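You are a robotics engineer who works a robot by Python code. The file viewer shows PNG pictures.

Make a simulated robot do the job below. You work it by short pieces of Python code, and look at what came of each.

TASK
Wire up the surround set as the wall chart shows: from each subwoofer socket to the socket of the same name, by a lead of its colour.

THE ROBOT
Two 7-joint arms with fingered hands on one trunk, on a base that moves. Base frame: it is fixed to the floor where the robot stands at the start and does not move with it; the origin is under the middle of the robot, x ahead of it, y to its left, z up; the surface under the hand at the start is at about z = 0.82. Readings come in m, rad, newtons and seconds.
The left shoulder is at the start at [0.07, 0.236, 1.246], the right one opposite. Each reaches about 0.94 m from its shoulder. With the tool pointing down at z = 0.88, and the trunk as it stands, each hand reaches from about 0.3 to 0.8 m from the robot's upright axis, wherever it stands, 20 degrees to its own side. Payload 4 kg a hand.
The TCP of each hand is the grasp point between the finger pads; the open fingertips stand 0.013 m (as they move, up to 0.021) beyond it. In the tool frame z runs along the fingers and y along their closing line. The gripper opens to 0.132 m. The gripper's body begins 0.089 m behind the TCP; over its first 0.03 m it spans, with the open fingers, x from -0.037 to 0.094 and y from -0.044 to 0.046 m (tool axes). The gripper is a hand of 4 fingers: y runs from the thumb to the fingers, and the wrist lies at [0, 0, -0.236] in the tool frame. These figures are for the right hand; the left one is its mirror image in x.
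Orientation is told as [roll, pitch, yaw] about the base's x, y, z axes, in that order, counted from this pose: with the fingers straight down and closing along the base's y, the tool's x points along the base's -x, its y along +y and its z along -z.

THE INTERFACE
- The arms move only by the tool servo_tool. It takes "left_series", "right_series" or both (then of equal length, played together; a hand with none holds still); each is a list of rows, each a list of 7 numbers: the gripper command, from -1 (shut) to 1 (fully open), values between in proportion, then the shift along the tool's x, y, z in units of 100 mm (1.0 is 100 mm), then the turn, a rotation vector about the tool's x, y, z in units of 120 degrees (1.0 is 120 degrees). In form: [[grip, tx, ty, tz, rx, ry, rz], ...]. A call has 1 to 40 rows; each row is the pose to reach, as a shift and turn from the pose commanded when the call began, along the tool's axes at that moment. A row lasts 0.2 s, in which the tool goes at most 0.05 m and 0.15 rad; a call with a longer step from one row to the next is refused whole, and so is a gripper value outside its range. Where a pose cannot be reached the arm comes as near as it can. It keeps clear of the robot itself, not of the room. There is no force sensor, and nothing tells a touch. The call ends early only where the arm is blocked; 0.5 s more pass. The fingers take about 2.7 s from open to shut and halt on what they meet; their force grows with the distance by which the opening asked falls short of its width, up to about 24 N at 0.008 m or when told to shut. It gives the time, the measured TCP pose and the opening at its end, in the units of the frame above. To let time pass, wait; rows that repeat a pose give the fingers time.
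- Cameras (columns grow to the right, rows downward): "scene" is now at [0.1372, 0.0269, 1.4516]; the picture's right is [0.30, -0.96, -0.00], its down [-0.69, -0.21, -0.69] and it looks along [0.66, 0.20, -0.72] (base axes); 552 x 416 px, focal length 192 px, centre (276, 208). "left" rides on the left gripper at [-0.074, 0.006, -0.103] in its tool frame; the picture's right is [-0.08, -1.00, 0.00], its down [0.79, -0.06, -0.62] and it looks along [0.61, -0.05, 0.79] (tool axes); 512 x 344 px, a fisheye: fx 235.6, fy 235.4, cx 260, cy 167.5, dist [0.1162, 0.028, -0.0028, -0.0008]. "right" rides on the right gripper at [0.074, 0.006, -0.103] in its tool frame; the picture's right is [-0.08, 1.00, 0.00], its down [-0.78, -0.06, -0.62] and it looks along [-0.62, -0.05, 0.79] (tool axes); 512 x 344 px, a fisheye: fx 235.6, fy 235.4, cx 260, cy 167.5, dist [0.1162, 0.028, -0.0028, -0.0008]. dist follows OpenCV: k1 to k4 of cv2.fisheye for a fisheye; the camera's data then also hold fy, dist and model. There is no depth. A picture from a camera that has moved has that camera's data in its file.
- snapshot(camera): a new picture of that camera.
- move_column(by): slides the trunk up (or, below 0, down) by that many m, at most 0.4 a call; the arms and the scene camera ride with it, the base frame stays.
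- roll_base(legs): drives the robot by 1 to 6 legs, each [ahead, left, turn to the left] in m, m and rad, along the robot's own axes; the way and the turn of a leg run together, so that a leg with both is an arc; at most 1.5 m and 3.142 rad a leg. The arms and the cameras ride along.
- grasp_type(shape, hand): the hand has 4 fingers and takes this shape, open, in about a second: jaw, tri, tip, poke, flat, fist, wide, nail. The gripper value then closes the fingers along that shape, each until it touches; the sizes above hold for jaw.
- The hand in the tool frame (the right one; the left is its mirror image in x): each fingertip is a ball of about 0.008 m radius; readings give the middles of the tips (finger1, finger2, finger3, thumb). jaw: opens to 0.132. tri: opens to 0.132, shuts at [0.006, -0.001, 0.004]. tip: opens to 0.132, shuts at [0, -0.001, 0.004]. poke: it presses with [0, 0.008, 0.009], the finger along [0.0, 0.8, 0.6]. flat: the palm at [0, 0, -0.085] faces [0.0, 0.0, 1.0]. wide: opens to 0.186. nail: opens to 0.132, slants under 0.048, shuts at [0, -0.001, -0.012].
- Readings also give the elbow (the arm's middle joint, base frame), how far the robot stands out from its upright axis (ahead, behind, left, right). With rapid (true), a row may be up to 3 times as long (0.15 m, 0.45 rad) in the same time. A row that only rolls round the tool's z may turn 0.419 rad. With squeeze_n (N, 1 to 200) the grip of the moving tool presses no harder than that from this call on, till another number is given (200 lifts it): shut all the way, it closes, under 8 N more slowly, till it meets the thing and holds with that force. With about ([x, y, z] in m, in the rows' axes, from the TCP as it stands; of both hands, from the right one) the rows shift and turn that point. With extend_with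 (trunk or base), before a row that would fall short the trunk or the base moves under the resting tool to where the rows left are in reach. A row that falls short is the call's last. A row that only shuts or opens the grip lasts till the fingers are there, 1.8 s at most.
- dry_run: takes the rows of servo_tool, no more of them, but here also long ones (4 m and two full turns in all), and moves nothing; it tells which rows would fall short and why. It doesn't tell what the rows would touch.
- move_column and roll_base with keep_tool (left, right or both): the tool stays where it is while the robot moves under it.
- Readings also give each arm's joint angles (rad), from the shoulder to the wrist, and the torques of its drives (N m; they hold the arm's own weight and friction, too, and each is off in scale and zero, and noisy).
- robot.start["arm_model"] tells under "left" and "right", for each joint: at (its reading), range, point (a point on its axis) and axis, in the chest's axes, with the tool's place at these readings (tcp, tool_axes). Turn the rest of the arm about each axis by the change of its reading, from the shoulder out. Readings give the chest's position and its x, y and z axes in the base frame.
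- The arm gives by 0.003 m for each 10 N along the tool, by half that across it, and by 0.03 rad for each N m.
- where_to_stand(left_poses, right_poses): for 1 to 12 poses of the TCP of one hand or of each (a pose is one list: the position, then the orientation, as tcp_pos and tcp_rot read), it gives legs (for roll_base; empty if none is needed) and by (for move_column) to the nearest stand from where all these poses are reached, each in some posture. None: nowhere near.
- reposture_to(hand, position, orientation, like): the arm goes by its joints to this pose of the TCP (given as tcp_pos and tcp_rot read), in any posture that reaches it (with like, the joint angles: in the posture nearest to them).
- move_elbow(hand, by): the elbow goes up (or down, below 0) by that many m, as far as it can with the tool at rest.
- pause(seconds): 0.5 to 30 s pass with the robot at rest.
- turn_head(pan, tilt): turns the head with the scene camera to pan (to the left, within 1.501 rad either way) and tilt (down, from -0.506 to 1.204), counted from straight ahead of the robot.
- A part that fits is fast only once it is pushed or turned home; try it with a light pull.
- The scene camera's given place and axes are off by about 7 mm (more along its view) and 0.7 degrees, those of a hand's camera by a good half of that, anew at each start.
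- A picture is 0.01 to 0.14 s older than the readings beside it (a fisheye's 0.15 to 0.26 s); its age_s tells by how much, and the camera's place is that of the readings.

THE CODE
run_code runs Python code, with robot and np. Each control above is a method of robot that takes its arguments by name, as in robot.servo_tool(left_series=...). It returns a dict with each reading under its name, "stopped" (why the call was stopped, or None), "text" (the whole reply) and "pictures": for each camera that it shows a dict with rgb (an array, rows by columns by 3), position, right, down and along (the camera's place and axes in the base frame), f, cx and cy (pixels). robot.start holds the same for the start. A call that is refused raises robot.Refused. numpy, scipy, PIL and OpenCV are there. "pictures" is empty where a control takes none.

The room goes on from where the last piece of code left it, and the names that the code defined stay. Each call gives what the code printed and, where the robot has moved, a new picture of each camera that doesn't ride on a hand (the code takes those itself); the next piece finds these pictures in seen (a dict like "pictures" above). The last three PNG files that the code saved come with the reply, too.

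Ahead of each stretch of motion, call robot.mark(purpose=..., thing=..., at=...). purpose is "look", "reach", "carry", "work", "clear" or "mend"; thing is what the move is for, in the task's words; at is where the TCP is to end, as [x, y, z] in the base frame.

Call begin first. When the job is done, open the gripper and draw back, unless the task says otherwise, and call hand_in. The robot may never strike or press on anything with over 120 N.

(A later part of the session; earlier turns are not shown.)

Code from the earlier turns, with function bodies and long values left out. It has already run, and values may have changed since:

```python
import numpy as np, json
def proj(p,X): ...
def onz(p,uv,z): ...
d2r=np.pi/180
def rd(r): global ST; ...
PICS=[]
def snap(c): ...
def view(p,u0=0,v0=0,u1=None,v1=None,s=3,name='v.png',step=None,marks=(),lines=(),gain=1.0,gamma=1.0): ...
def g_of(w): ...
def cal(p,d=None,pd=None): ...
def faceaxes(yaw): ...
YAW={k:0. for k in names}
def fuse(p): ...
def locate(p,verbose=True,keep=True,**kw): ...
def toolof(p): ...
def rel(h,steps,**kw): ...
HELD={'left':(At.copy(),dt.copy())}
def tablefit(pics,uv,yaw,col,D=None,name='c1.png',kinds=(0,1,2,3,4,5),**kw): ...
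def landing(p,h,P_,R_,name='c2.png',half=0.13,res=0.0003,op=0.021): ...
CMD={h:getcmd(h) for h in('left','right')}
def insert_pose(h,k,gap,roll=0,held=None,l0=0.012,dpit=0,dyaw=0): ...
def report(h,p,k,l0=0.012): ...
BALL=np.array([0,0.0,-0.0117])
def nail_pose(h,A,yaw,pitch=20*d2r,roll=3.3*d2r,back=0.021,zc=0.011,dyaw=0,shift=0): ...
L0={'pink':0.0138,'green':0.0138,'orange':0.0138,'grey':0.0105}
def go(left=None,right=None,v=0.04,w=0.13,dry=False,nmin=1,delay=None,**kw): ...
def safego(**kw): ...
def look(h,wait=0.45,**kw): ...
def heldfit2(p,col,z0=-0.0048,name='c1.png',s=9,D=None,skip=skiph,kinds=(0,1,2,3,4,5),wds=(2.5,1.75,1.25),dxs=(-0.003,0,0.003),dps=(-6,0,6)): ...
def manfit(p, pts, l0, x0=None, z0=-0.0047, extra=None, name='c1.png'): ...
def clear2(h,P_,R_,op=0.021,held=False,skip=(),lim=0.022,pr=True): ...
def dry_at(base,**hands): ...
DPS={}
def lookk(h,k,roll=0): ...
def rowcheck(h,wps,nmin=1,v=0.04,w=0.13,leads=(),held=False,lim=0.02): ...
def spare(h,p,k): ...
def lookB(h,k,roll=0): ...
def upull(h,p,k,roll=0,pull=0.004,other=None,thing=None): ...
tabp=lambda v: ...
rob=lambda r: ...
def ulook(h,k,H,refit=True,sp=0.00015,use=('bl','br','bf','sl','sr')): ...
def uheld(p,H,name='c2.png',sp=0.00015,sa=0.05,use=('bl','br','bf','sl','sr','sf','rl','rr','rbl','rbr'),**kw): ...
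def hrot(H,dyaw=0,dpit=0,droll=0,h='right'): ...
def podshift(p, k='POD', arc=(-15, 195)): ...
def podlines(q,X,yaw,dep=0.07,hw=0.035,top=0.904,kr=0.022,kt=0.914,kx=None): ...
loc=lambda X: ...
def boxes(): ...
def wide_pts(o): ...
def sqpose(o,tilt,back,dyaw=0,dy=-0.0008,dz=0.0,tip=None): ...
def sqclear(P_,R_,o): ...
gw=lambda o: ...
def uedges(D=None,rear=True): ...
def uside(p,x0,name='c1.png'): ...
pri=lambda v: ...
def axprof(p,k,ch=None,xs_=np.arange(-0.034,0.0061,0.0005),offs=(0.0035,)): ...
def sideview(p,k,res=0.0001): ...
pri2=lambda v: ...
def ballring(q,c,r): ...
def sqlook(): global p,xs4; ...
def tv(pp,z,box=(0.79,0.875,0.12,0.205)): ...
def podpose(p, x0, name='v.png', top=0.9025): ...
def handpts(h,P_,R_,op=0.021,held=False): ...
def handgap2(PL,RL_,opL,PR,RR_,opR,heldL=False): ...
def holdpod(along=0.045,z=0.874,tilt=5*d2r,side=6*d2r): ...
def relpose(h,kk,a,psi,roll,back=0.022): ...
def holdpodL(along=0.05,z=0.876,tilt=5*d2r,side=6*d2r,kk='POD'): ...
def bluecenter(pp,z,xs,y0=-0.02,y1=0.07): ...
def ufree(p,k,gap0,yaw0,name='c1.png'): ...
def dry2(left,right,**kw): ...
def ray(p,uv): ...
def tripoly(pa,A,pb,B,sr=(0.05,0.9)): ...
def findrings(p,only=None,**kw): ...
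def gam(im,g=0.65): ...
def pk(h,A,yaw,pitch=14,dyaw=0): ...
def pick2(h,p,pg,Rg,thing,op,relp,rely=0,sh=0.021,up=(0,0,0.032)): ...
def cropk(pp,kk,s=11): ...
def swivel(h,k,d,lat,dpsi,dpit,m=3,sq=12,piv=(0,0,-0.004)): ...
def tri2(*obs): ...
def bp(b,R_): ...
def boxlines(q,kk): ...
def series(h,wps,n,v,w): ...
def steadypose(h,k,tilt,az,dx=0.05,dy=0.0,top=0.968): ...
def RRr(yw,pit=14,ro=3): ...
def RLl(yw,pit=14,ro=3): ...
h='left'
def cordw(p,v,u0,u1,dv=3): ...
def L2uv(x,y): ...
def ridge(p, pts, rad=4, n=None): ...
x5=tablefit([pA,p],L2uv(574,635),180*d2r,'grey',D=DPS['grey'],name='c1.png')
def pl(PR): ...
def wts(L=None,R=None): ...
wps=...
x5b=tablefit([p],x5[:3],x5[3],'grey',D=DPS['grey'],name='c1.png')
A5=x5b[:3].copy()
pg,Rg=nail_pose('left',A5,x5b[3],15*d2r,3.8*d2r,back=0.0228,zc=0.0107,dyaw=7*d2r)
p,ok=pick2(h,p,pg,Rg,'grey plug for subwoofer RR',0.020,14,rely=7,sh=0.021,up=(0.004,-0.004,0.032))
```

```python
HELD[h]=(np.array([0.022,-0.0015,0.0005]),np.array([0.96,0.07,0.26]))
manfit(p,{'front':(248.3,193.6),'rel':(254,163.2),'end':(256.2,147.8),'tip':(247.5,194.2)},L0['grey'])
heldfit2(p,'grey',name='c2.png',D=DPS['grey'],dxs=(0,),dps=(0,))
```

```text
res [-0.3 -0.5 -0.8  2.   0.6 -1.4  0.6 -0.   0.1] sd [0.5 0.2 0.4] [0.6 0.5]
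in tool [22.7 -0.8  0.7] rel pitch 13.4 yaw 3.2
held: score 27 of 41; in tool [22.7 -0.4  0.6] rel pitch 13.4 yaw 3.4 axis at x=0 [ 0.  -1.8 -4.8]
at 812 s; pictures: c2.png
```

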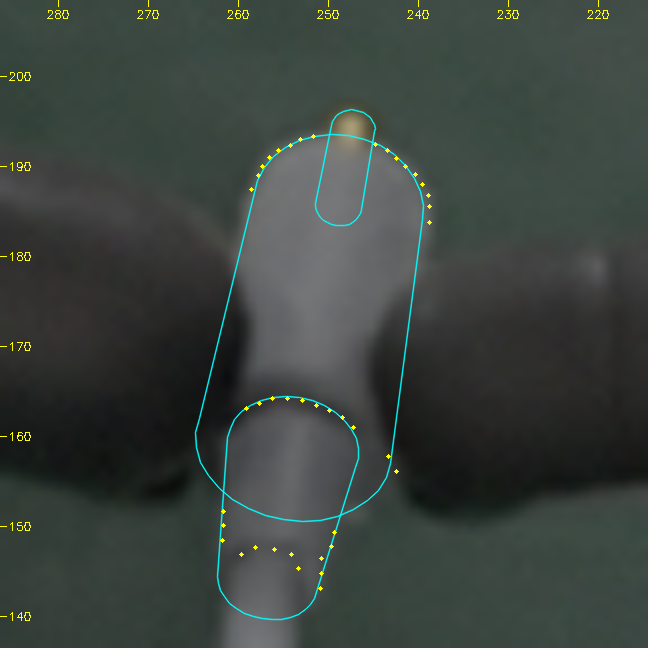

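```python
k='sRR'; n,e1,e2=faceaxes(YAW[k])
w1=bp((0.605,0.0,0.915),RLl(-170,26,4)); w2=bp((0.665,-0.02,0.965),RLl(-135,36,4)); w3=bp((0.725,-0.015,0.985),RLl(-85,40,4))
w4=bp((0.775,0.05,0.99),RLl(-35,40,6)); w5=bp((0.80,0.14,0.985),RLl(3,34,8))
wps=[(*w,-1) for w in (w1,w2,w3,w4,w5)]
rowcheck(h,wps,held=True,w=0.14); r=go(left=wps,dry=True,w=0.14)
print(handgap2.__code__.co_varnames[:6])
```

```text
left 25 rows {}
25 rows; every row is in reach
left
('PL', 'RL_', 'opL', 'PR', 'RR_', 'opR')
at 812 s; pictures: scene
```

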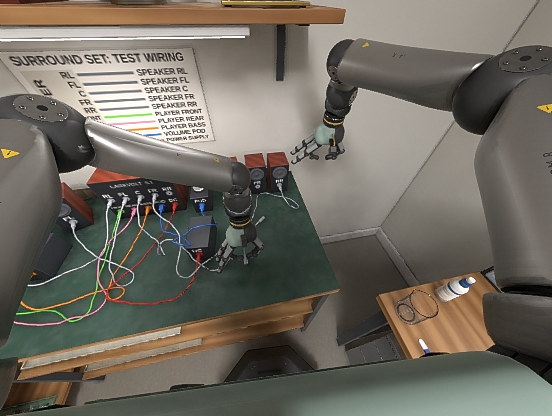

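```python
robot.mark(purpose='carry',thing='grey plug for subwoofer RR',at=[float(a) for a in insert_pose(h,k,0.009,10*d2r,l0=L0['grey'])[0]])
safego(left=wps[:4],w=0.14,squeeze_n=5)
p=look(h,keep=False); ps=snap('scene')
heldfit2(p,'grey',name='c2.png',D=DPS['grey']); view(p,s=2,name='a.png',gamma=0.8); view(ps,140,160,320,300,6,name='b.png',gamma=0.8)
```

```text
21 rows; every row is in reach
left
left 21 rows; err mm [ 0.5  0.3 -0.6] mrad [-2.  3. -3.] open 0.0059 tq [25.7, 0.7, 9.77, 1.31, 1.41, -0.17, -0.12] stopped None
pic 516 pd [ 0.1  0.7  0.2  0.6 -0.3 -0. ] {'C': [0.1, 0.0], 'FR': [0.2, 0.2], 'RR': [-1.4, -0.8]}
held: score 22 of 33; in tool [21.2 -0.7 -0.8] rel pitch 11.1 yaw 2.4 axis at x=0 [ 0.  -1.7 -5. ]
at 817 s; pictures: scene, c2.png, a.png, b.png
```

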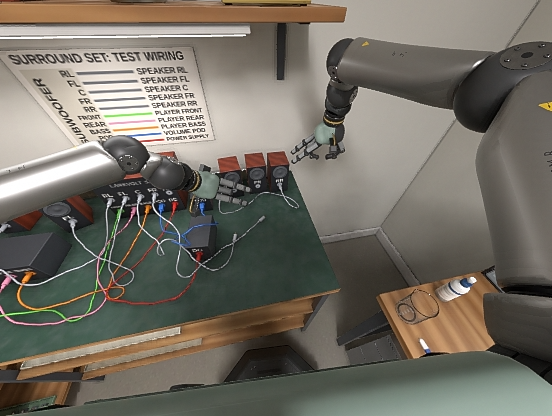

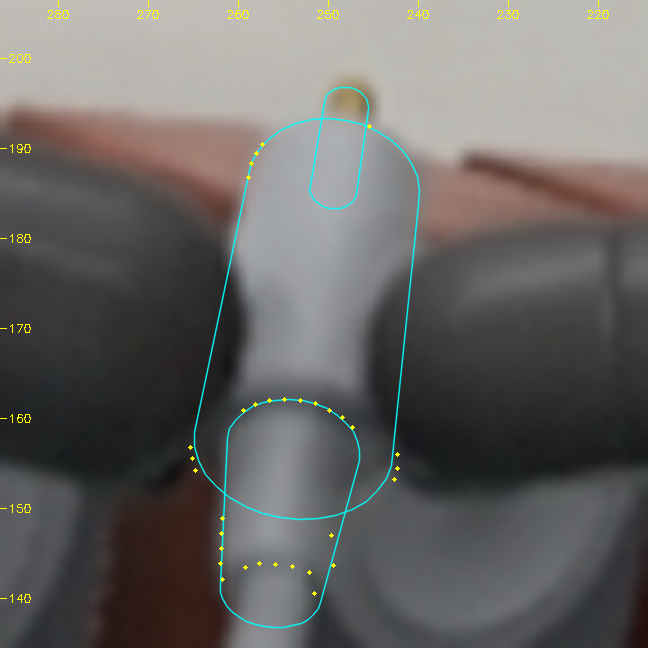

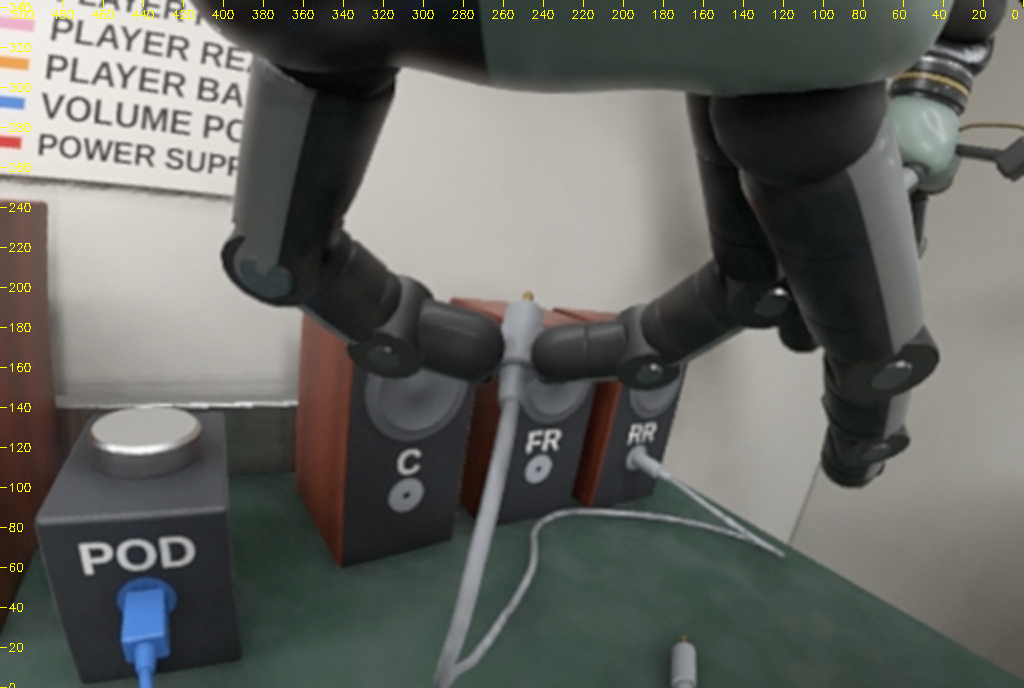

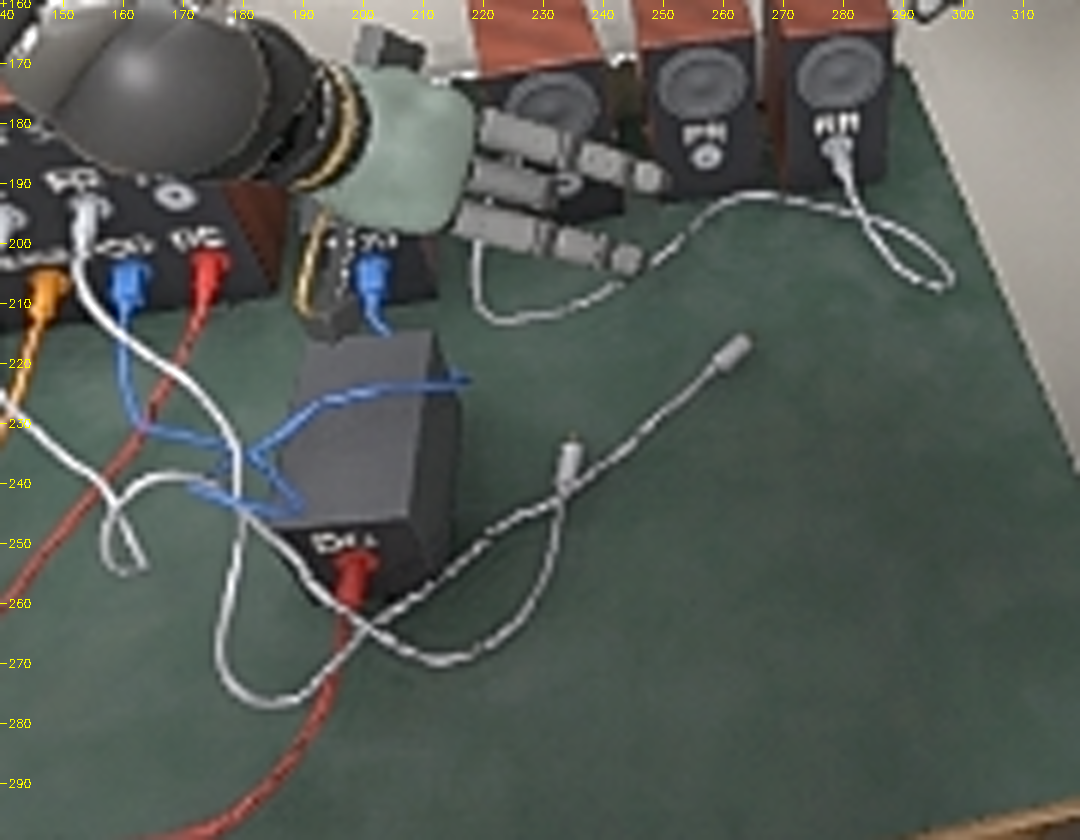

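```python
HELD[h]=(np.array([0.0222,-0.0005,0.0001]),np.array([np.cos(12.3*d2r),0.052,np.sin(12.3*d2r)])/np.linalg.norm([1,0.052]))
RO=10*d2r
Pi,Ri=insert_pose(h,k,0.010,RO,l0=L0['grey'])
clear2(h,Pi,Ri,0.006,True); Ph,Rh=relpose(h,k,16,2,10,0.031); clear2(h,Ph,Rh,0.005)
w5=bp((0.80,0.15,0.99),RLl(-5,38,8)); w6=bp((0.812,0.235,0.955),RLl(2,26,10))
wps=[(*w5,-1),(*w6,-1),(Pi,Ri,-1)]
rowcheck(h,wps,held=True,nmin=11)
safego(left=wps,nmin=11,squeeze_n=5)
p=lookk(h,k,RO); heldfit2(p,'grey',name='c1.png',D=DPS['grey']); report(h,p,k,L0['grey']); view(p,s=2,name='a.png',gamma=0.8); view(snap('scene'),140,160,320,300,6,name='b.png',gamma=0.8)
```

```text
clear plug sFR thD 8 | sBASS f3P 22
clear plug sFR thDP3 3 | sBASS f3PK3 18
left 11 rows {'plug sFR': (8.0, 'thD', 10)}
11 rows; every row is in reach
left
left 11 rows; err mm [ 0.3 -0.5  0.2] mrad [-2.  1. -0.] open 0.0001 tq [27.61, 0.34, 8.67, 0.86, 0.89, 0.03, -0.1] stopped None
pic 518 ring [245.5 204.3] n 60 others ['FR', 'sBASS', 'sFL', 'sFRONT', 'sRL'] pd [-1.2 -0.3 -0.6  0.4  0.5 -0.3] dist 163.0 by size 164.0
held: score 14 of 19; in tool [15.6 -5.1  2.2] rel pitch 24.1 yaw -5.4 axis at x=0 [ 0.  -3.5 -4.8]
tip - socket mm: depth -17.3 left 4.9 up -7.5 | axis yaw 6.0 pitch -13.3
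at 820 s; pictures: scene, c1.png, a.png, b.png
```

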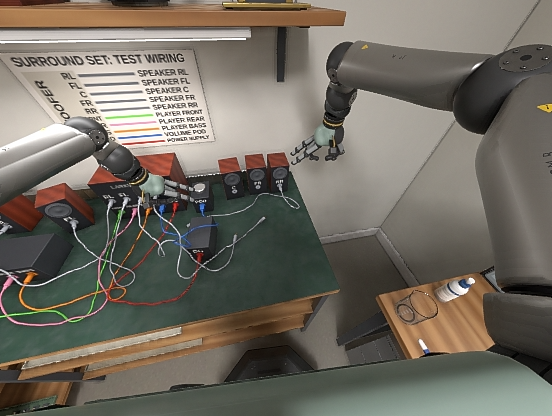

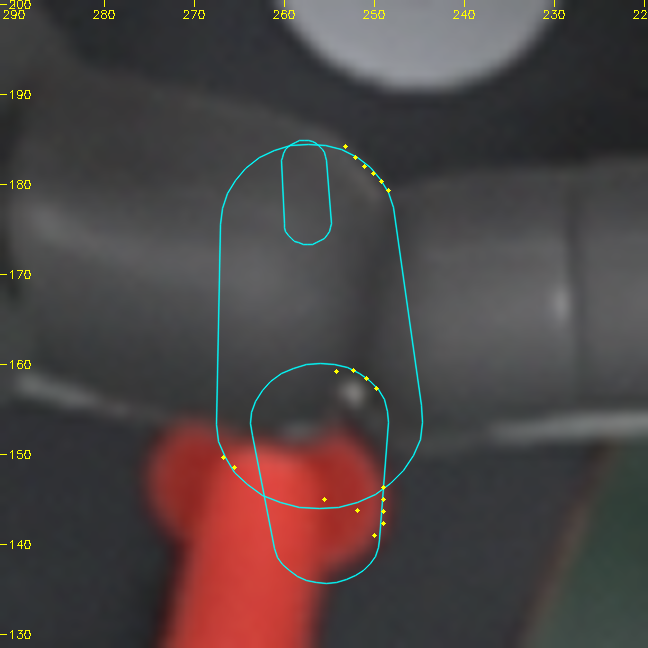

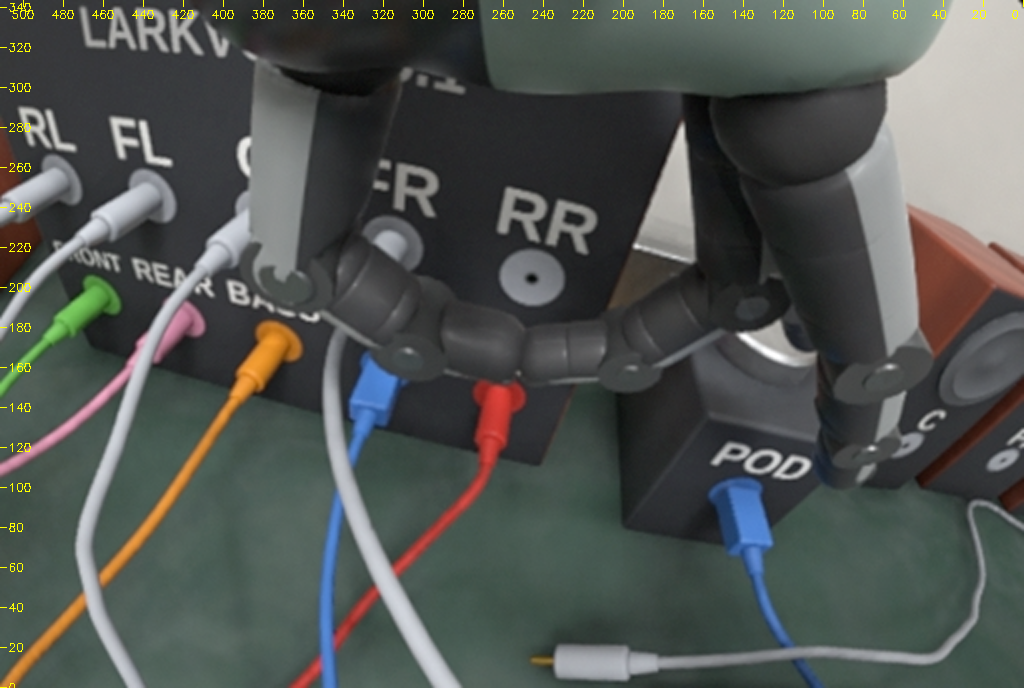

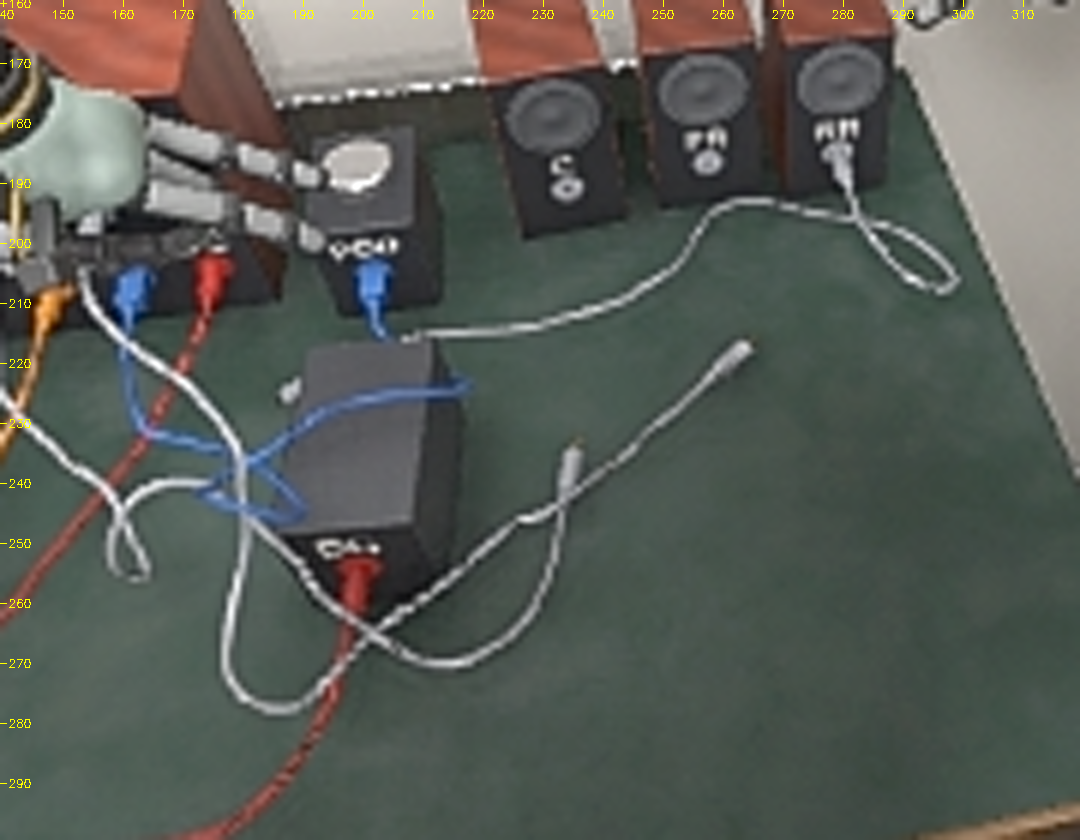

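```python
ps=PICS[-1]; pR=snap('right')
x5=tablefit([p],L2uv(553,661),95*d2r,'grey',D=DPS['grey'],name='c1.png'); print('g5l',x5[:3].round(4),x5[3]/d2r)
q=cal(p); A=[L2uv(*a) for a in [(660,663),(720,660),(790,655),(860,655),(920,660),(960,640),(980,590),(977,540),(980,502)]]
for uv in A: print(np.round(uv,1),[onz(q,uv,z).round(3).tolist() for z in (0.822,0.835,0.85)])
qs=cal(ps)
for uv in [(207,216),(215,215),(230,213.5),(242,210),(252,204),(257,197),(263,193.5),(275,194.5),(283,196),(292,199),(298.5,205),(296,208.5),(288,204),(283,196)]: print(uv,onz(qs,uv,0.822).round(3))
view(p,40,0,300,130,4,name='a.png',gamma=0.7); view(locate(fuse(pR),keep=False),280,0,512,160,4,name='b.png',gamma=0.7)
```

```text
fit A [0.7829 0.2207 0.8259] yaw 94.8 pit -1.4 {} n 52 med 0.42 out 19 sd [0.13 0.21 0.3 ] [0.4 1.1]
g5l [0.7829 0.2207 0.8259] 94.82008613220476
[181.5  12. ] [[0.789, 0.176, 0.822], [0.785, 0.183, 0.835], [0.78, 0.19, 0.85]]
[151.5  13.5] [[0.793, 0.148, 0.822], [0.788, 0.157, 0.835], [0.784, 0.167, 0.85]]
[116.5  16. ] [[0.797, 0.112, 0.822], [0.793, 0.123, 0.835], [0.788, 0.135, 0.85]]
[81.5 16. ] [[0.799, 0.069, 0.822], [0.794, 0.083, 0.835], [0.789, 0.1, 0.85]]
[51.5 13.5] [[0.797, 0.029, 0.822], [0.793, 0.045, 0.835], [0.788, 0.065, 0.85]]
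[31.5 23.5] [[0.809, -0.01, 0.822], [0.803, 0.01, 0.835], [0.797, 0.032, 0.85]]
[21.5 48.5] [[0.84, -0.049, 0.822], [0.833, -0.027, 0.835], [0.824, -0.001, 0.85]]
[23.  73.5] [[0.878, -0.073, 0.822], [0.868, -0.049, 0.835], [0.856, -0.022, 0.85]]
[21.5 92.5] [[0.913, -0.103, 0.822], [0.901, -0.077, 0.835], [0.886, -0.047, 0.85]]
(207, 216) [0.82  0.146 0.822]
(215, 215) [0.819 0.114 0.822]
(230, 213.5) [0.816 0.053 0.822]
(242, 210) [0.826 0.002 0.822]
(252, 204) [ 0.852 -0.044  0.822]
(257, 197) [ 0.891 -0.072  0.822]
(263, 193.5) [ 0.909 -0.102  0.822]
(275, 194.5) [ 0.892 -0.155  0.822]
(283, 196) [ 0.875 -0.189  0.822]
(292, 199) [ 0.849 -0.225  0.822]
(298.5, 205) [ 0.808 -0.243  0.822]
(296, 208.5) [ 0.79  -0.227  0.822]
(288, 204) [ 0.823 -0.2    0.822]
(283, 196) [ 0.875 -0.189  0.822]
pic 520 pd [ 0.1  1.   0.   1.5 -0.2 -0.3] {'C': [-0.1, 0.1], 'FR': [-0.0, 0.3], 'RR': [0.8, -2.3]}
at 820 s; pictures: c1.png, a.png, b.png
```

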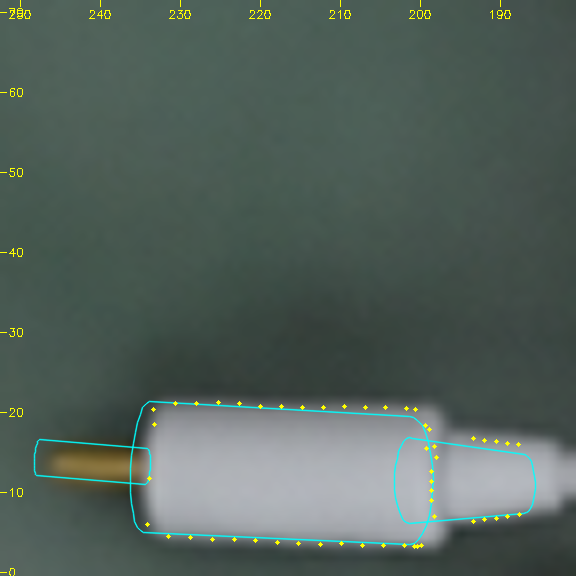

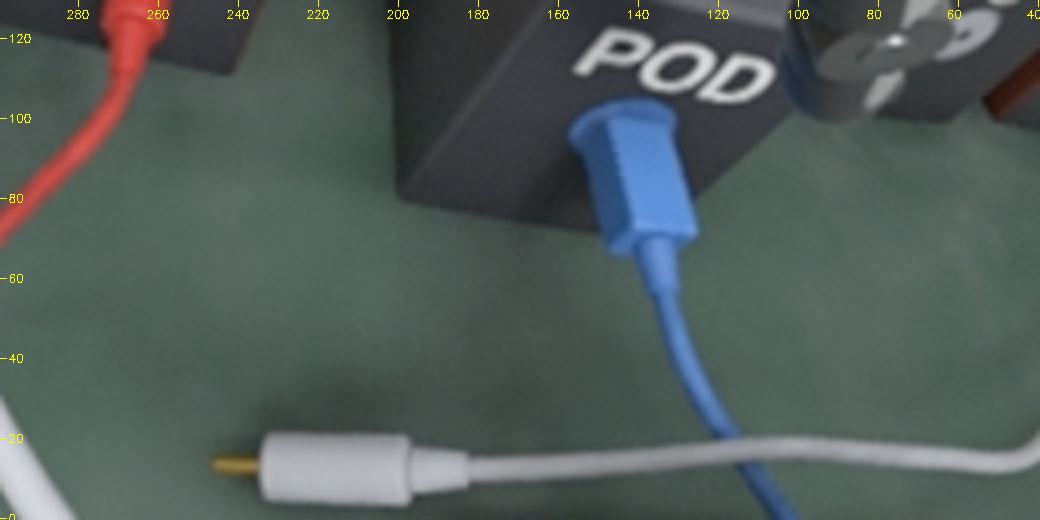

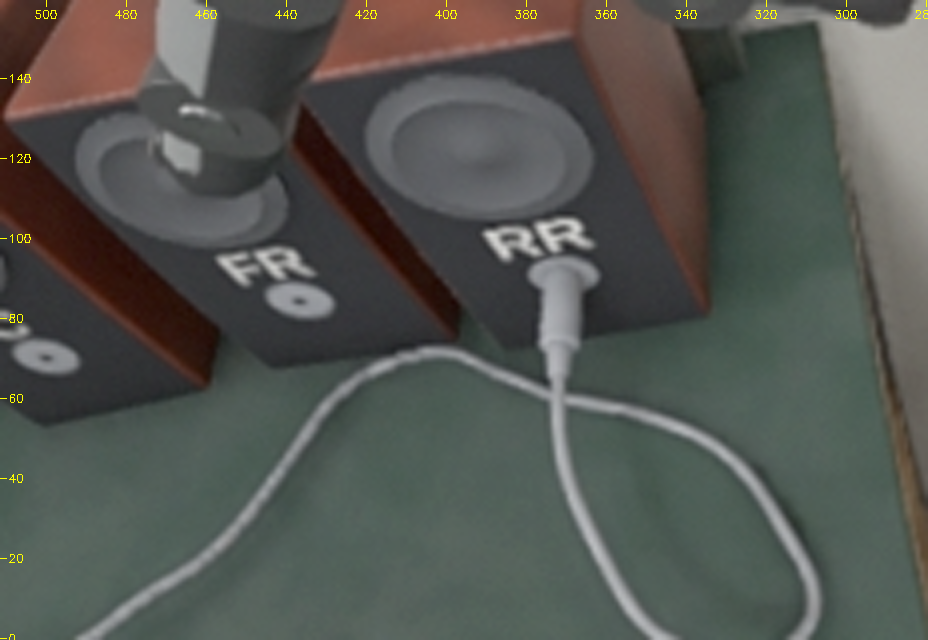

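```python
pL1=p
wl=[(*bp((0.80,0.262,0.965),RLl(5,14,10)),g_of(0.02)),(*bp((0.745,0.27,1.02),RLl(15,14,8)),g_of(0.02))]
wr=[(*bp((0.79,-0.20,1.04),RRr(30,10,4)),g_of(0.02)),(*bp((0.775,-0.03,1.0),RRr(85,10,8)),g_of(0.02)),(*bp((0.79,0.065,0.915),RRr(108,12,10)),g_of(0.02))]
rowcheck('right',wr,w=0.145); rowcheck('left',wl,nmin=8)
r=go(left=wl,right=wr,dry=True,w=0.145,delay={'left':0,'right':0},nmin=6)
for c in ((0.793,0.07,0.84),(0.792,0.09,0.848)):
    for yw in (100,110):
        P_,R_=bp(c,RRr(yw,12,10)); print(c,yw,end=' '); clear2('right',P_,R_,0.018,lim=0.03)
```

```text
right 17 rows {}
left 8 rows {'plug sFR': (12.0, 'thD', 0)}
17 rows; right hand would fall short: row 15, 16, 17 (row 15: joint 3 at its end (1 is at the shoulder); short by 0.022 m and 0.07 rad; no clear posture reaches the last pose from here; it does with the base 0.1 m ahead and 0.0 to the left; it does with the tool turned by [0.07, -0.244, -0.052] rad about the base axes; with extend_with the robot looks for a place from which the rows are in reach)
left
  least gap between hands 0.07
(0.793, 0.07, 0.84) 100 clear table th 8 | DC f3P 22
(0.793, 0.07, 0.84) 110 clear table th 8 | POD body-25,-30,-105 28 | DC f3PK3 29
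(0.792, 0.09, 0.848) 100 clear DC f3P 3 | POD thP 19
(0.792, 0.09, 0.848) 110 clear POD thP 9 | DC f3P 12 | knob thP 27 | C body25,-30,-140 30
at 820 s; pictures: scene
```

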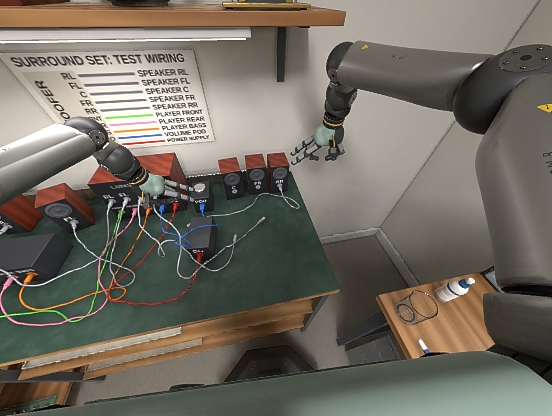

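```python
for c in ((0.793,0.075,0.843),):
  for yw in (80,95,110):
    for pit,ro in ((15,3),(30,3),(40,5)):
        P_,R_=bp(c,RRr(yw,pit,ro)); t=dry_at(ST['robot x, y, heading'],right=[bp((0.78,-0.05,0.98),RRr(60,pit,ro)),(P_,R_)]); print(yw,pit,ro,t[:150],end=' '); clear2('right',P_,R_,0.018,lim=0.02)
for c in ((0.794,0.07,0.842),):
  for yw in (65,-85,-100,-70):
    for pit,ro in ((15,6),(5,6)):
        P_,R_=bp(c,RLl(yw,pit,ro)); t=dry_at(ST['robot x, y, heading'],left=[bp((0.78,0.1,0.98),RLl(yw/2,pit,ro)),(P_,R_)]); print('L',yw,pit,ro,t[:150],end=' '); clear2('left',P_,R_,0.018,lim=0.02)
```

```text
80 15 3 every row is in reach right clear DC f3 -11
80 30 3 every row is in reach right clear DC f3 -8 | table f1 9
80 40 5 every row is in reach right clear DC f3 -6 | table f1 9
95 15 3 right hand would fall short: row 2 (row 2: joint 2, 3 at its end (1 is at the shoulder); short by 0.009 m and 0.035 rad; the last pose is in reach wit clear DC f3D 16
95 30 3 every row is in reach right clear table f1 9 | DC f3 18
95 40 5 every row is in reach right clear table f1 9
110 15 3 right hand would fall short: row 2 (row 2: joint 2, 3 at its end (1 is at the shoulder); short by 0.03 m and 0.14 rad; no clear posture reaches the la clear 
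110 30 3 right hand would fall short: row 2 (row 2: joint 3 at its end (1 is at the shoulder); short by 0.012 m and 0.052 rad; the last pose is in reach with t clear table f1 9
110 40 5 right hand would fall short: row 2 (row 2: the arm is stretched; short by 0.019 m and 0.087 rad; the last pose is in reach with the trunk moved by -0. clear table f1 9
L 65 15 6 every row is in reach left clear C f3 1 | DC thP 10 | table th 11
L 65 5 6 every row is in reach left clear C f3 0 | DC thP 4 | table th 11
L -85 15 6 every row is in reach left clear DC f1PK3 -6 | table th 11 | POD body25,-30,-105 12
L -85 5 6 every row is in reach left clear DC f1PK3 3 | table th 11 | POD body25,-30,-105 20
L -100 15 6 every row is in reach left clear DC f1P -15 | POD body25,-30,-105 8 | table th 11
L -100 5 6 every row is in reach left clear DC f1P -9 | table th 11
L -70 15 6 every row is in reach left clear DC cam -11 | table th 11 | POD thPK3 14
L -70 5 6 every row is in reach left clear DC cam 6 | table th 11 | POD thP 19
at 820 s; pictures: scene
```

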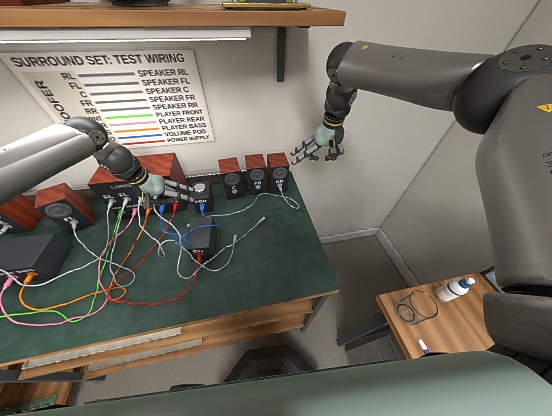

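```python
wr=[(*bp((0.79,-0.20,1.04),RRr(25,14,4)),g_of(0.02)),(*bp((0.78,-0.04,0.99),RRr(72,24,6)),g_of(0.02)),(*bp((0.792,0.06,0.90),RRr(92,30,7)),g_of(0.02))]
ext=[(*bp((0.793,0.078,0.843),RRr(92,30,7)),g_of(0.02)),(*bp((0.788,0.085,0.93),RRr(92,30,7)),-1),(*bp((0.785,0.03,0.97),RRr(80,25,7)),-1)]
rowcheck('right',wr+ext,w=0.145)
r=go(right=wr+ext,dry=True,w=0.145)
r=go(left=wl,right=wr,dry=True,w=0.145,delay={'left':0,'right':0},nmin=6)
```

```text
right 21 rows {'DC': (5.0, 'f3', 16)}
21 rows; every row is in reach
right
15 rows; every row is in reach
left
  least gap between hands 0.11
at 820 s; pictures: scene
```

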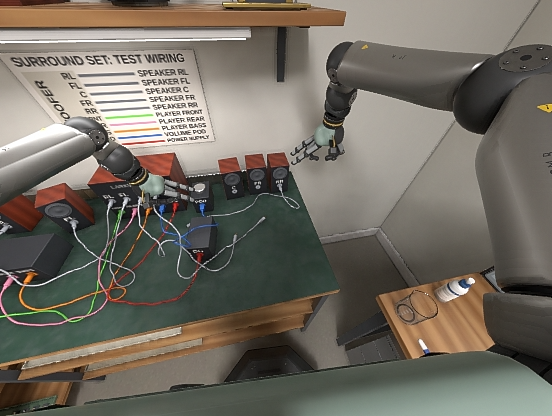

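```python
wl=[(*bp((0.80,0.26,0.965),RLl(5,14,10)),-1),(*bp((0.745,0.27,1.02),RLl(15,14,8)),g_of(0.02))]
robot.mark(purpose='mend',thing='grey lead for subwoofer RR',at=[0.793,0.078,0.835])
safego(left=wl,right=wr,w=0.145,delay={'left':0,'right':0},nmin=6)
h='right'; p=look(h,keep=False); pL2=look('left',keep=False)
view(p,s=2,name='a.png',gamma=0.8); view(pL2,s=2,name='b.png',gamma=0.8)
```

```text
15 rows; every row is in reach
left
  least gap between hands 0.11
left 15 rows; err mm [ 1.1 -0.4 -2.5] mrad [-3.  1. -1.] open 0.0208 tq [22.7, -1.93, 8.94, -0.66, 0.71, -0.1, -0.15] stopped None
right 15 rows; err mm [ 0.  -0.5 -0.1] mrad [-1.  1.  4.] open 0.0198 tq [24.62, -0.86, 6.39, -3.03, 0.27, 0.59, 0.31] stopped None
pic 521 pd [ 0.2  0.3  0.6  0.3 -0.4  0.1] {'C': [-0.0, 0.1]}
pic 522 pd [-1.3  0.1  0.7 -1.9  0.1  2.3] {'C': [-0.2, 0.1], 'FL': [0.5, -0.1], 'FR': [-0.2, 0.2], 'sDC': [0.1, -0.3], 'sFR': [0.2, -0.0]}
at 824 s; pictures: scene, a.png, b.png
```

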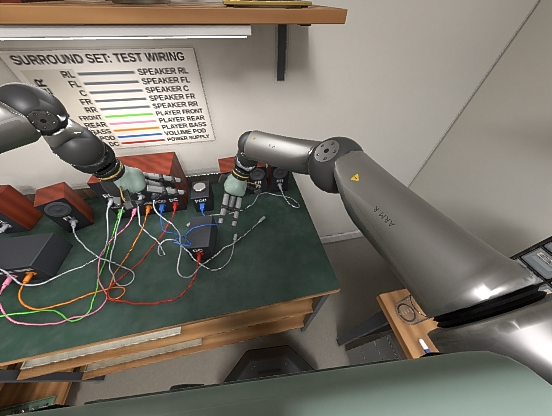

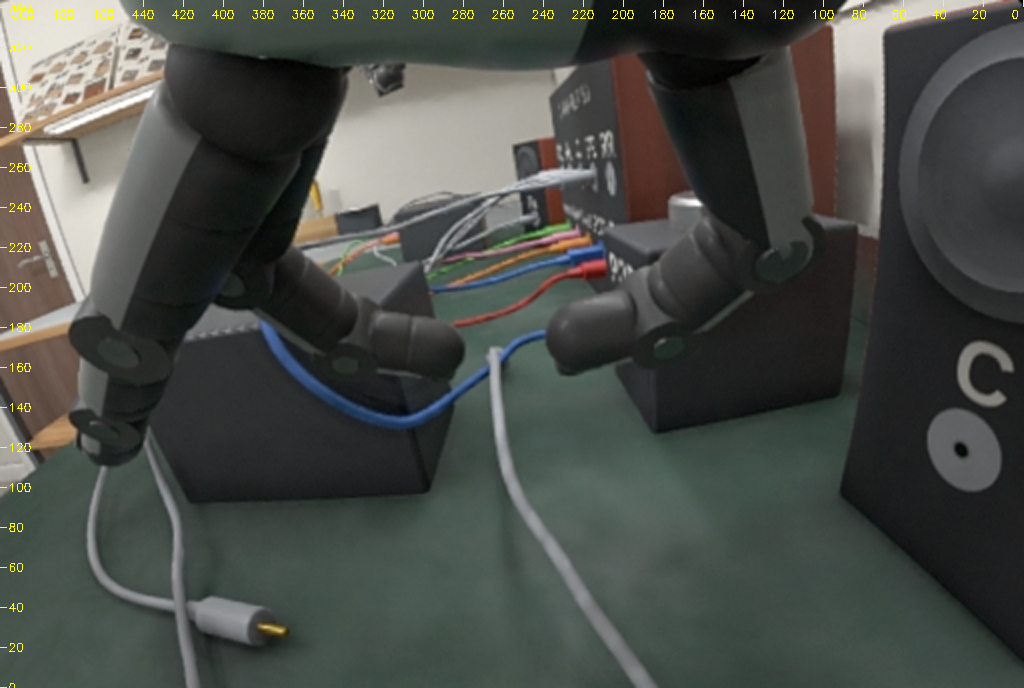

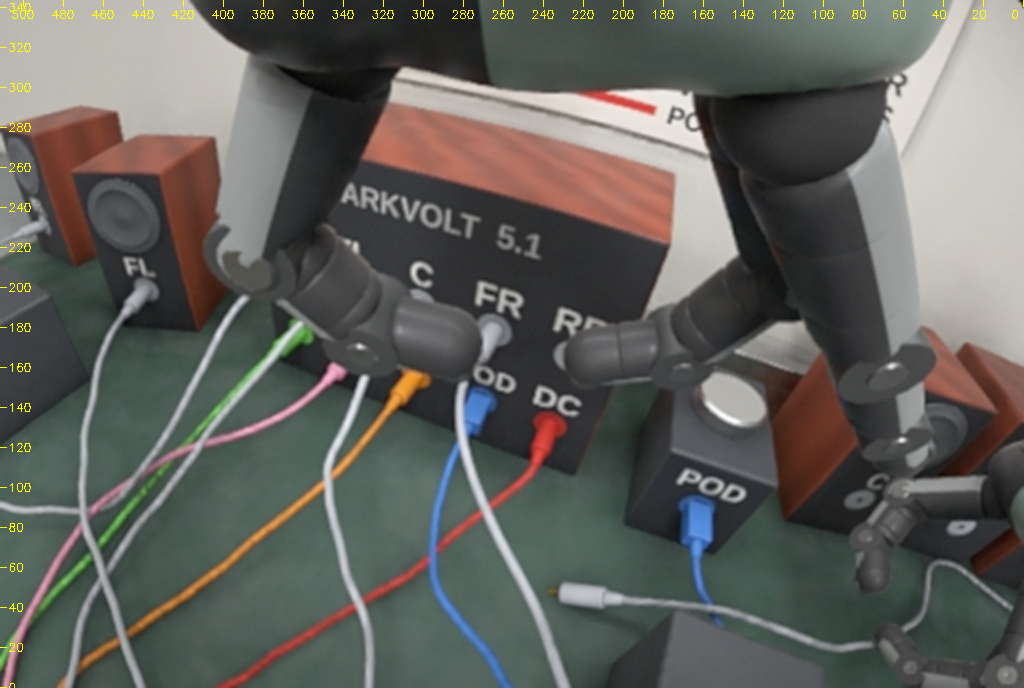

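```python
A=ridge(p,[L2uv(*a) for a in [(496,385),(499,425),(505,460),(518,495),(540,535),(567,572),(595,615),(622,652),(645,682)]])
B=ridge(pL2,[L2uv(*a) for a in [(630,599),(670,604),(715,611),(750,620),(780,632),(810,643),(840,648),(865,645)]],rad=3)
print(tripoly(p,A,pL2,B,sr=(0.05,0.4)).round(4))
B1=ridge(pL1,[L2uv(*a) for a in [(665,663),(720,660),(760,657),(810,654),(860,656),(900,659),(935,658),(960,640),(975,612)]],rad=3)
T5=tripoly(p,A,pL1,B1,sr=(0.05,0.4)); print(T5.round(4))
```

```text
[[0.7845 0.1106 0.8636 0.0598]
 [0.785  0.0862 0.8601 0.1116]
 [0.7862 0.0679 0.858  0.0585]
 [0.7889 0.0508 0.8575 0.0383]
 [0.794  0.0448 0.8474 0.0144]
 [0.7992 0.0329 0.8439 0.016 ]
 [0.8048 0.0286 0.8296 0.0163]
 [0.8091 0.0144 0.8322 0.0299]
 [0.8133 0.0087 0.8261 0.3307]]
[[0.7867 0.077  0.8798 0.0281]
 [0.7861 0.0716 0.8687 0.1142]
 [0.7863 0.0658 0.8595 0.0488]
 [0.7886 0.0567 0.8527 0.0838]
 [0.794  0.0429 0.8492 0.0708]
 [0.799  0.0302 0.847  0.0884]
 [0.8037 0.0188 0.843  0.112 ]
 [0.8081 0.0096 0.8401 0.1193]
 [0.8114 0.0021 0.8383 0.0922]]
at 824 s; pictures: none, as the robot has not moved
```

```python
c=np.array([0.7865,0.068,0.858]); Rg=RRr(94,28,6); P_,R_=toolof(p); off=P_-CMD[h][0]; print(off.round(4))
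pg=c-Rg@np.array([0,0,-0.012])-0.5*off
clear2(h,pg,Rg,0.02)
robot.mark(purpose='mend',thing='grey lead for subwoofer RR',at=[float(a) for a in pg])
safego(right=[(pg+np.array([0,-0.003,0.02]),Rg,g_of(0.018)),(pg,Rg,g_of(0.018))],nmin=4)
p=look(h,keep=False); pL3=look('left',keep=False,wait=0); P_,R_=toolof(p); q=cal(p); print(P_+R_@BALL)
view(p,200,110,310,230,7,name='a.png',gamma=0.7,marks=[proj(q,P_+R_@BALL)[0]]); view(pL3,50,0,170,80,9,name='b.png',gamma=0.7,marks=[proj(cal(pL3),P_+R_@BALL)[0]])
print([(v,cordw(p,v,245,272,2).tolist()) for v in (185,175,165,155,145)])
```

```text
[ 0.0005  0.0007 -0.    ]
clear 
4 rows; every row is in reach
right
right 4 rows; err mm [ 0.5 -0.4  1. ] mrad [ 2.  4. -2.] open 0.0182 tq [23.76, -1.8, 5.28, -3.72, 0.39, 0.74, 0.31] stopped None
pic 523 no rings
pic 524 pd [-1.  -0.   0.5 -1.3  0.2  1.9] {'C': [-0.2, 0.2], 'FL': [0.5, -0.1], 'sDC': [0.1, -0.3], 'sFR': [0.1, 0.0]}
[0.78597389 0.06819038 0.85855469]
[(185, [5.24, 260.17]), (175, [6.17, 258.73]), (165, [6.27, 255.11]), (155, [7.63, 250.48]), (145, [3.52, 246.76])]
at 825 s; pictures: scene, a.png, b.png
```

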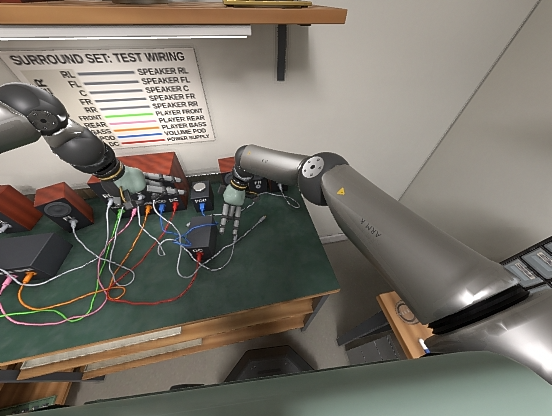

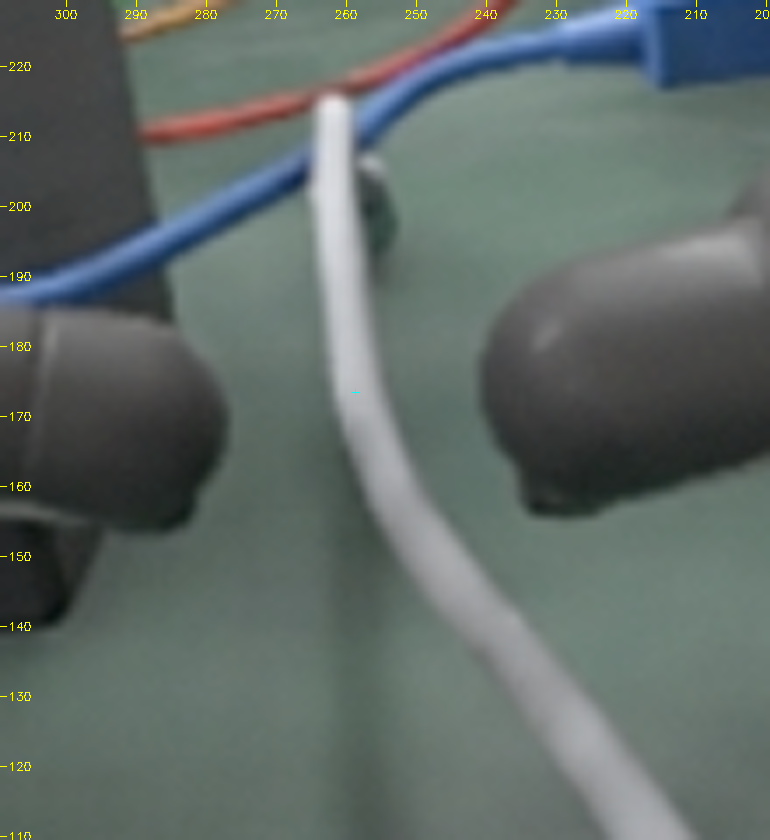

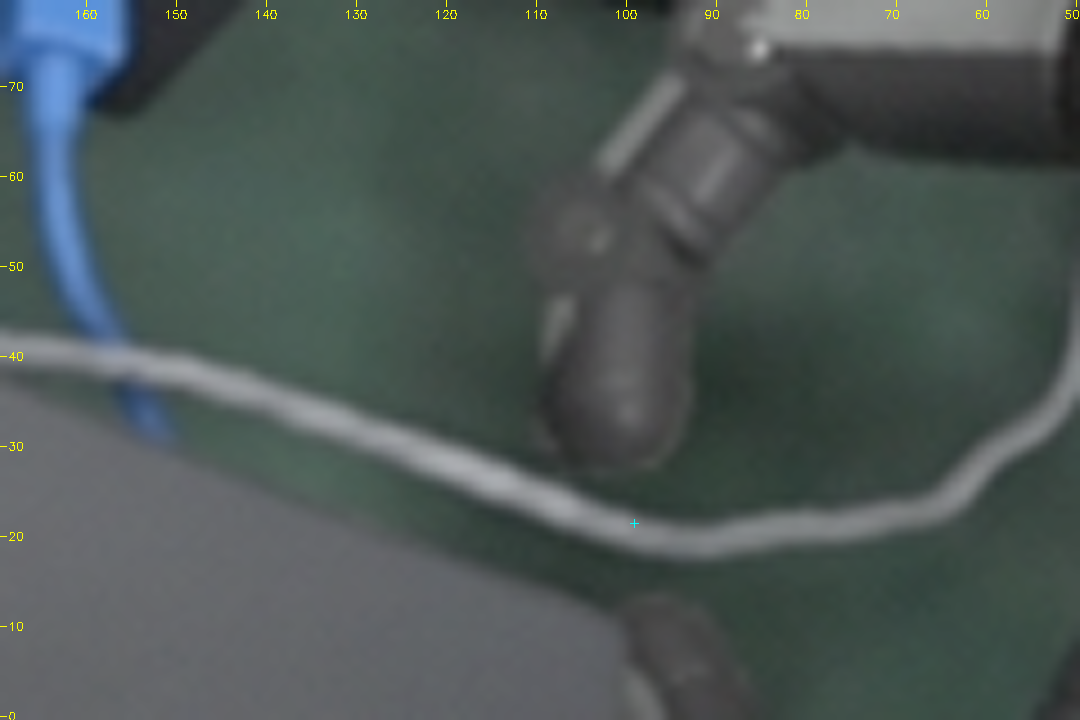

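```python
rel(h,[(g_of(0.012),(0,0,-0.0005)),(-1,(0,0,-0.0005))],squeeze_n=14)
p=look(h,keep=False); view(p,200,110,310,230,7,name='a.png',gamma=0.7); print(ST['right_opening'],ST['right_fingertips'])
```

```text
right 2 rows; err mm [1.5 0.  1. ] mrad [ 2.  4. -4.] open 0.0003 tq [23.37, -1.44, 5.47, -3.47, 0.33, 0.68, 0.26] stopped None
pic 525 no rings
0.0003 [[0.0234, 0.1002, -0.0098], [0.0, 0.0057, -0.0104], [-0.0229, 0.1019, -0.0123], [-0.0001, -0.0101, -0.0111]]
at 828 s; pictures: scene, a.png
```

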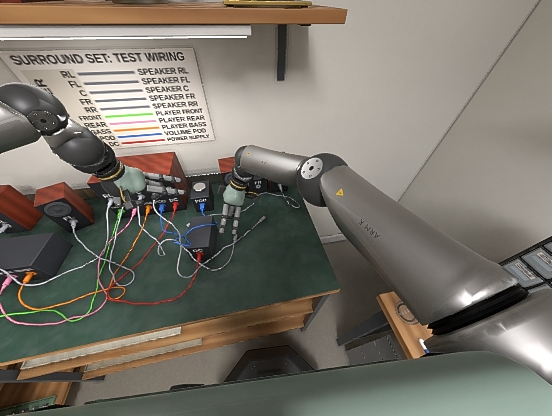

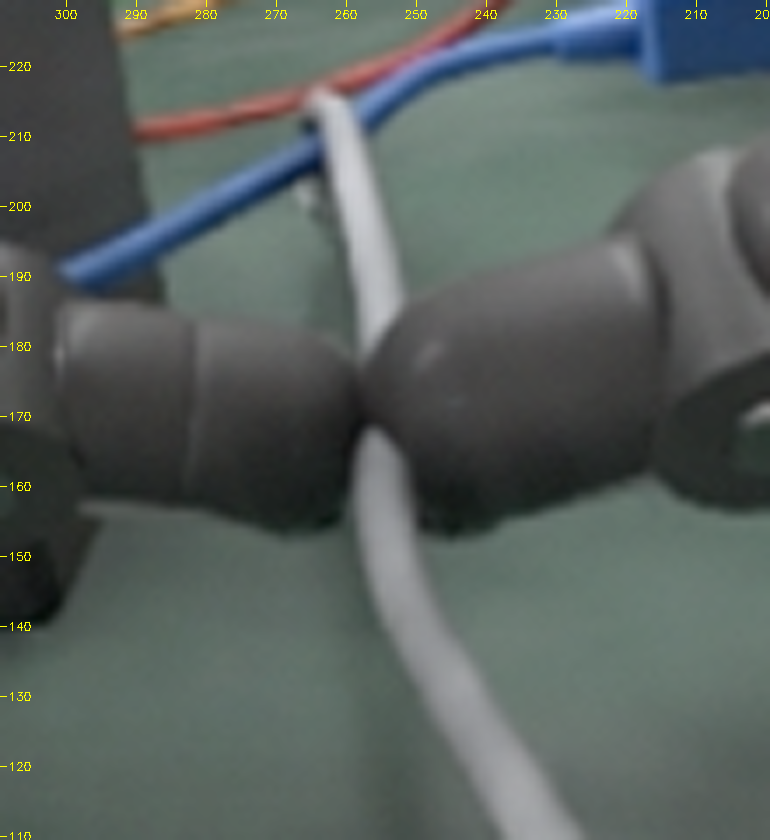

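```python
wr=[(*bp((0.787,0.078,0.905),RRr(94,28,6)),-1),(*bp((0.786,0.092,0.97),RRr(92,28,6)),-1),(*bp((0.783,0.082,1.025),RRr(88,28,6)),-1)]
robot.mark(purpose='mend',thing='grey lead for subwoofer RR',at=[float(a) for a in wr[-1][0]])
rowcheck(h,wr,nmin=8); print(handgap2(*CMD['left'],0.02,*wr[-1][:2],0.003))
safego(right=wr,nmin=8,squeeze_n=14)
p=look(h,keep=False); pL3=look('left',keep=False,wait=0); ps=snap('scene')
view(p,s=2,name='a.png',gamma=0.8); view(pL3,s=2,name='b.png',gamma=0.8); view(ps,140,140,320,280,6,name='c.png',gamma=0.8)
```

```text
right 8 rows {'DC': (18.0, 'f3', 1)}
(0.07, 'f1', 'f2')
8 rows; every row is in reach
right
right 8 rows; err mm [-0.4 -0.2  1.3] mrad [-1.  5.  4.] open 0.0003 tq [23.08, 0.56, 7.15, -3.66, 0.4, 0.7, 0.22] stopped None
pic 526 no rings
pic 527 pd [-1.3  0.1  0.6 -1.5  0.2  1.7] {'FL': [0.5, -0.1], 'FR': [-0.2, 0.1], 'sDC': [0.0, -0.2], 'sFR': [0.1, 0.1]}
at 832 s; pictures: scene, a.png, b.png, c.png
```

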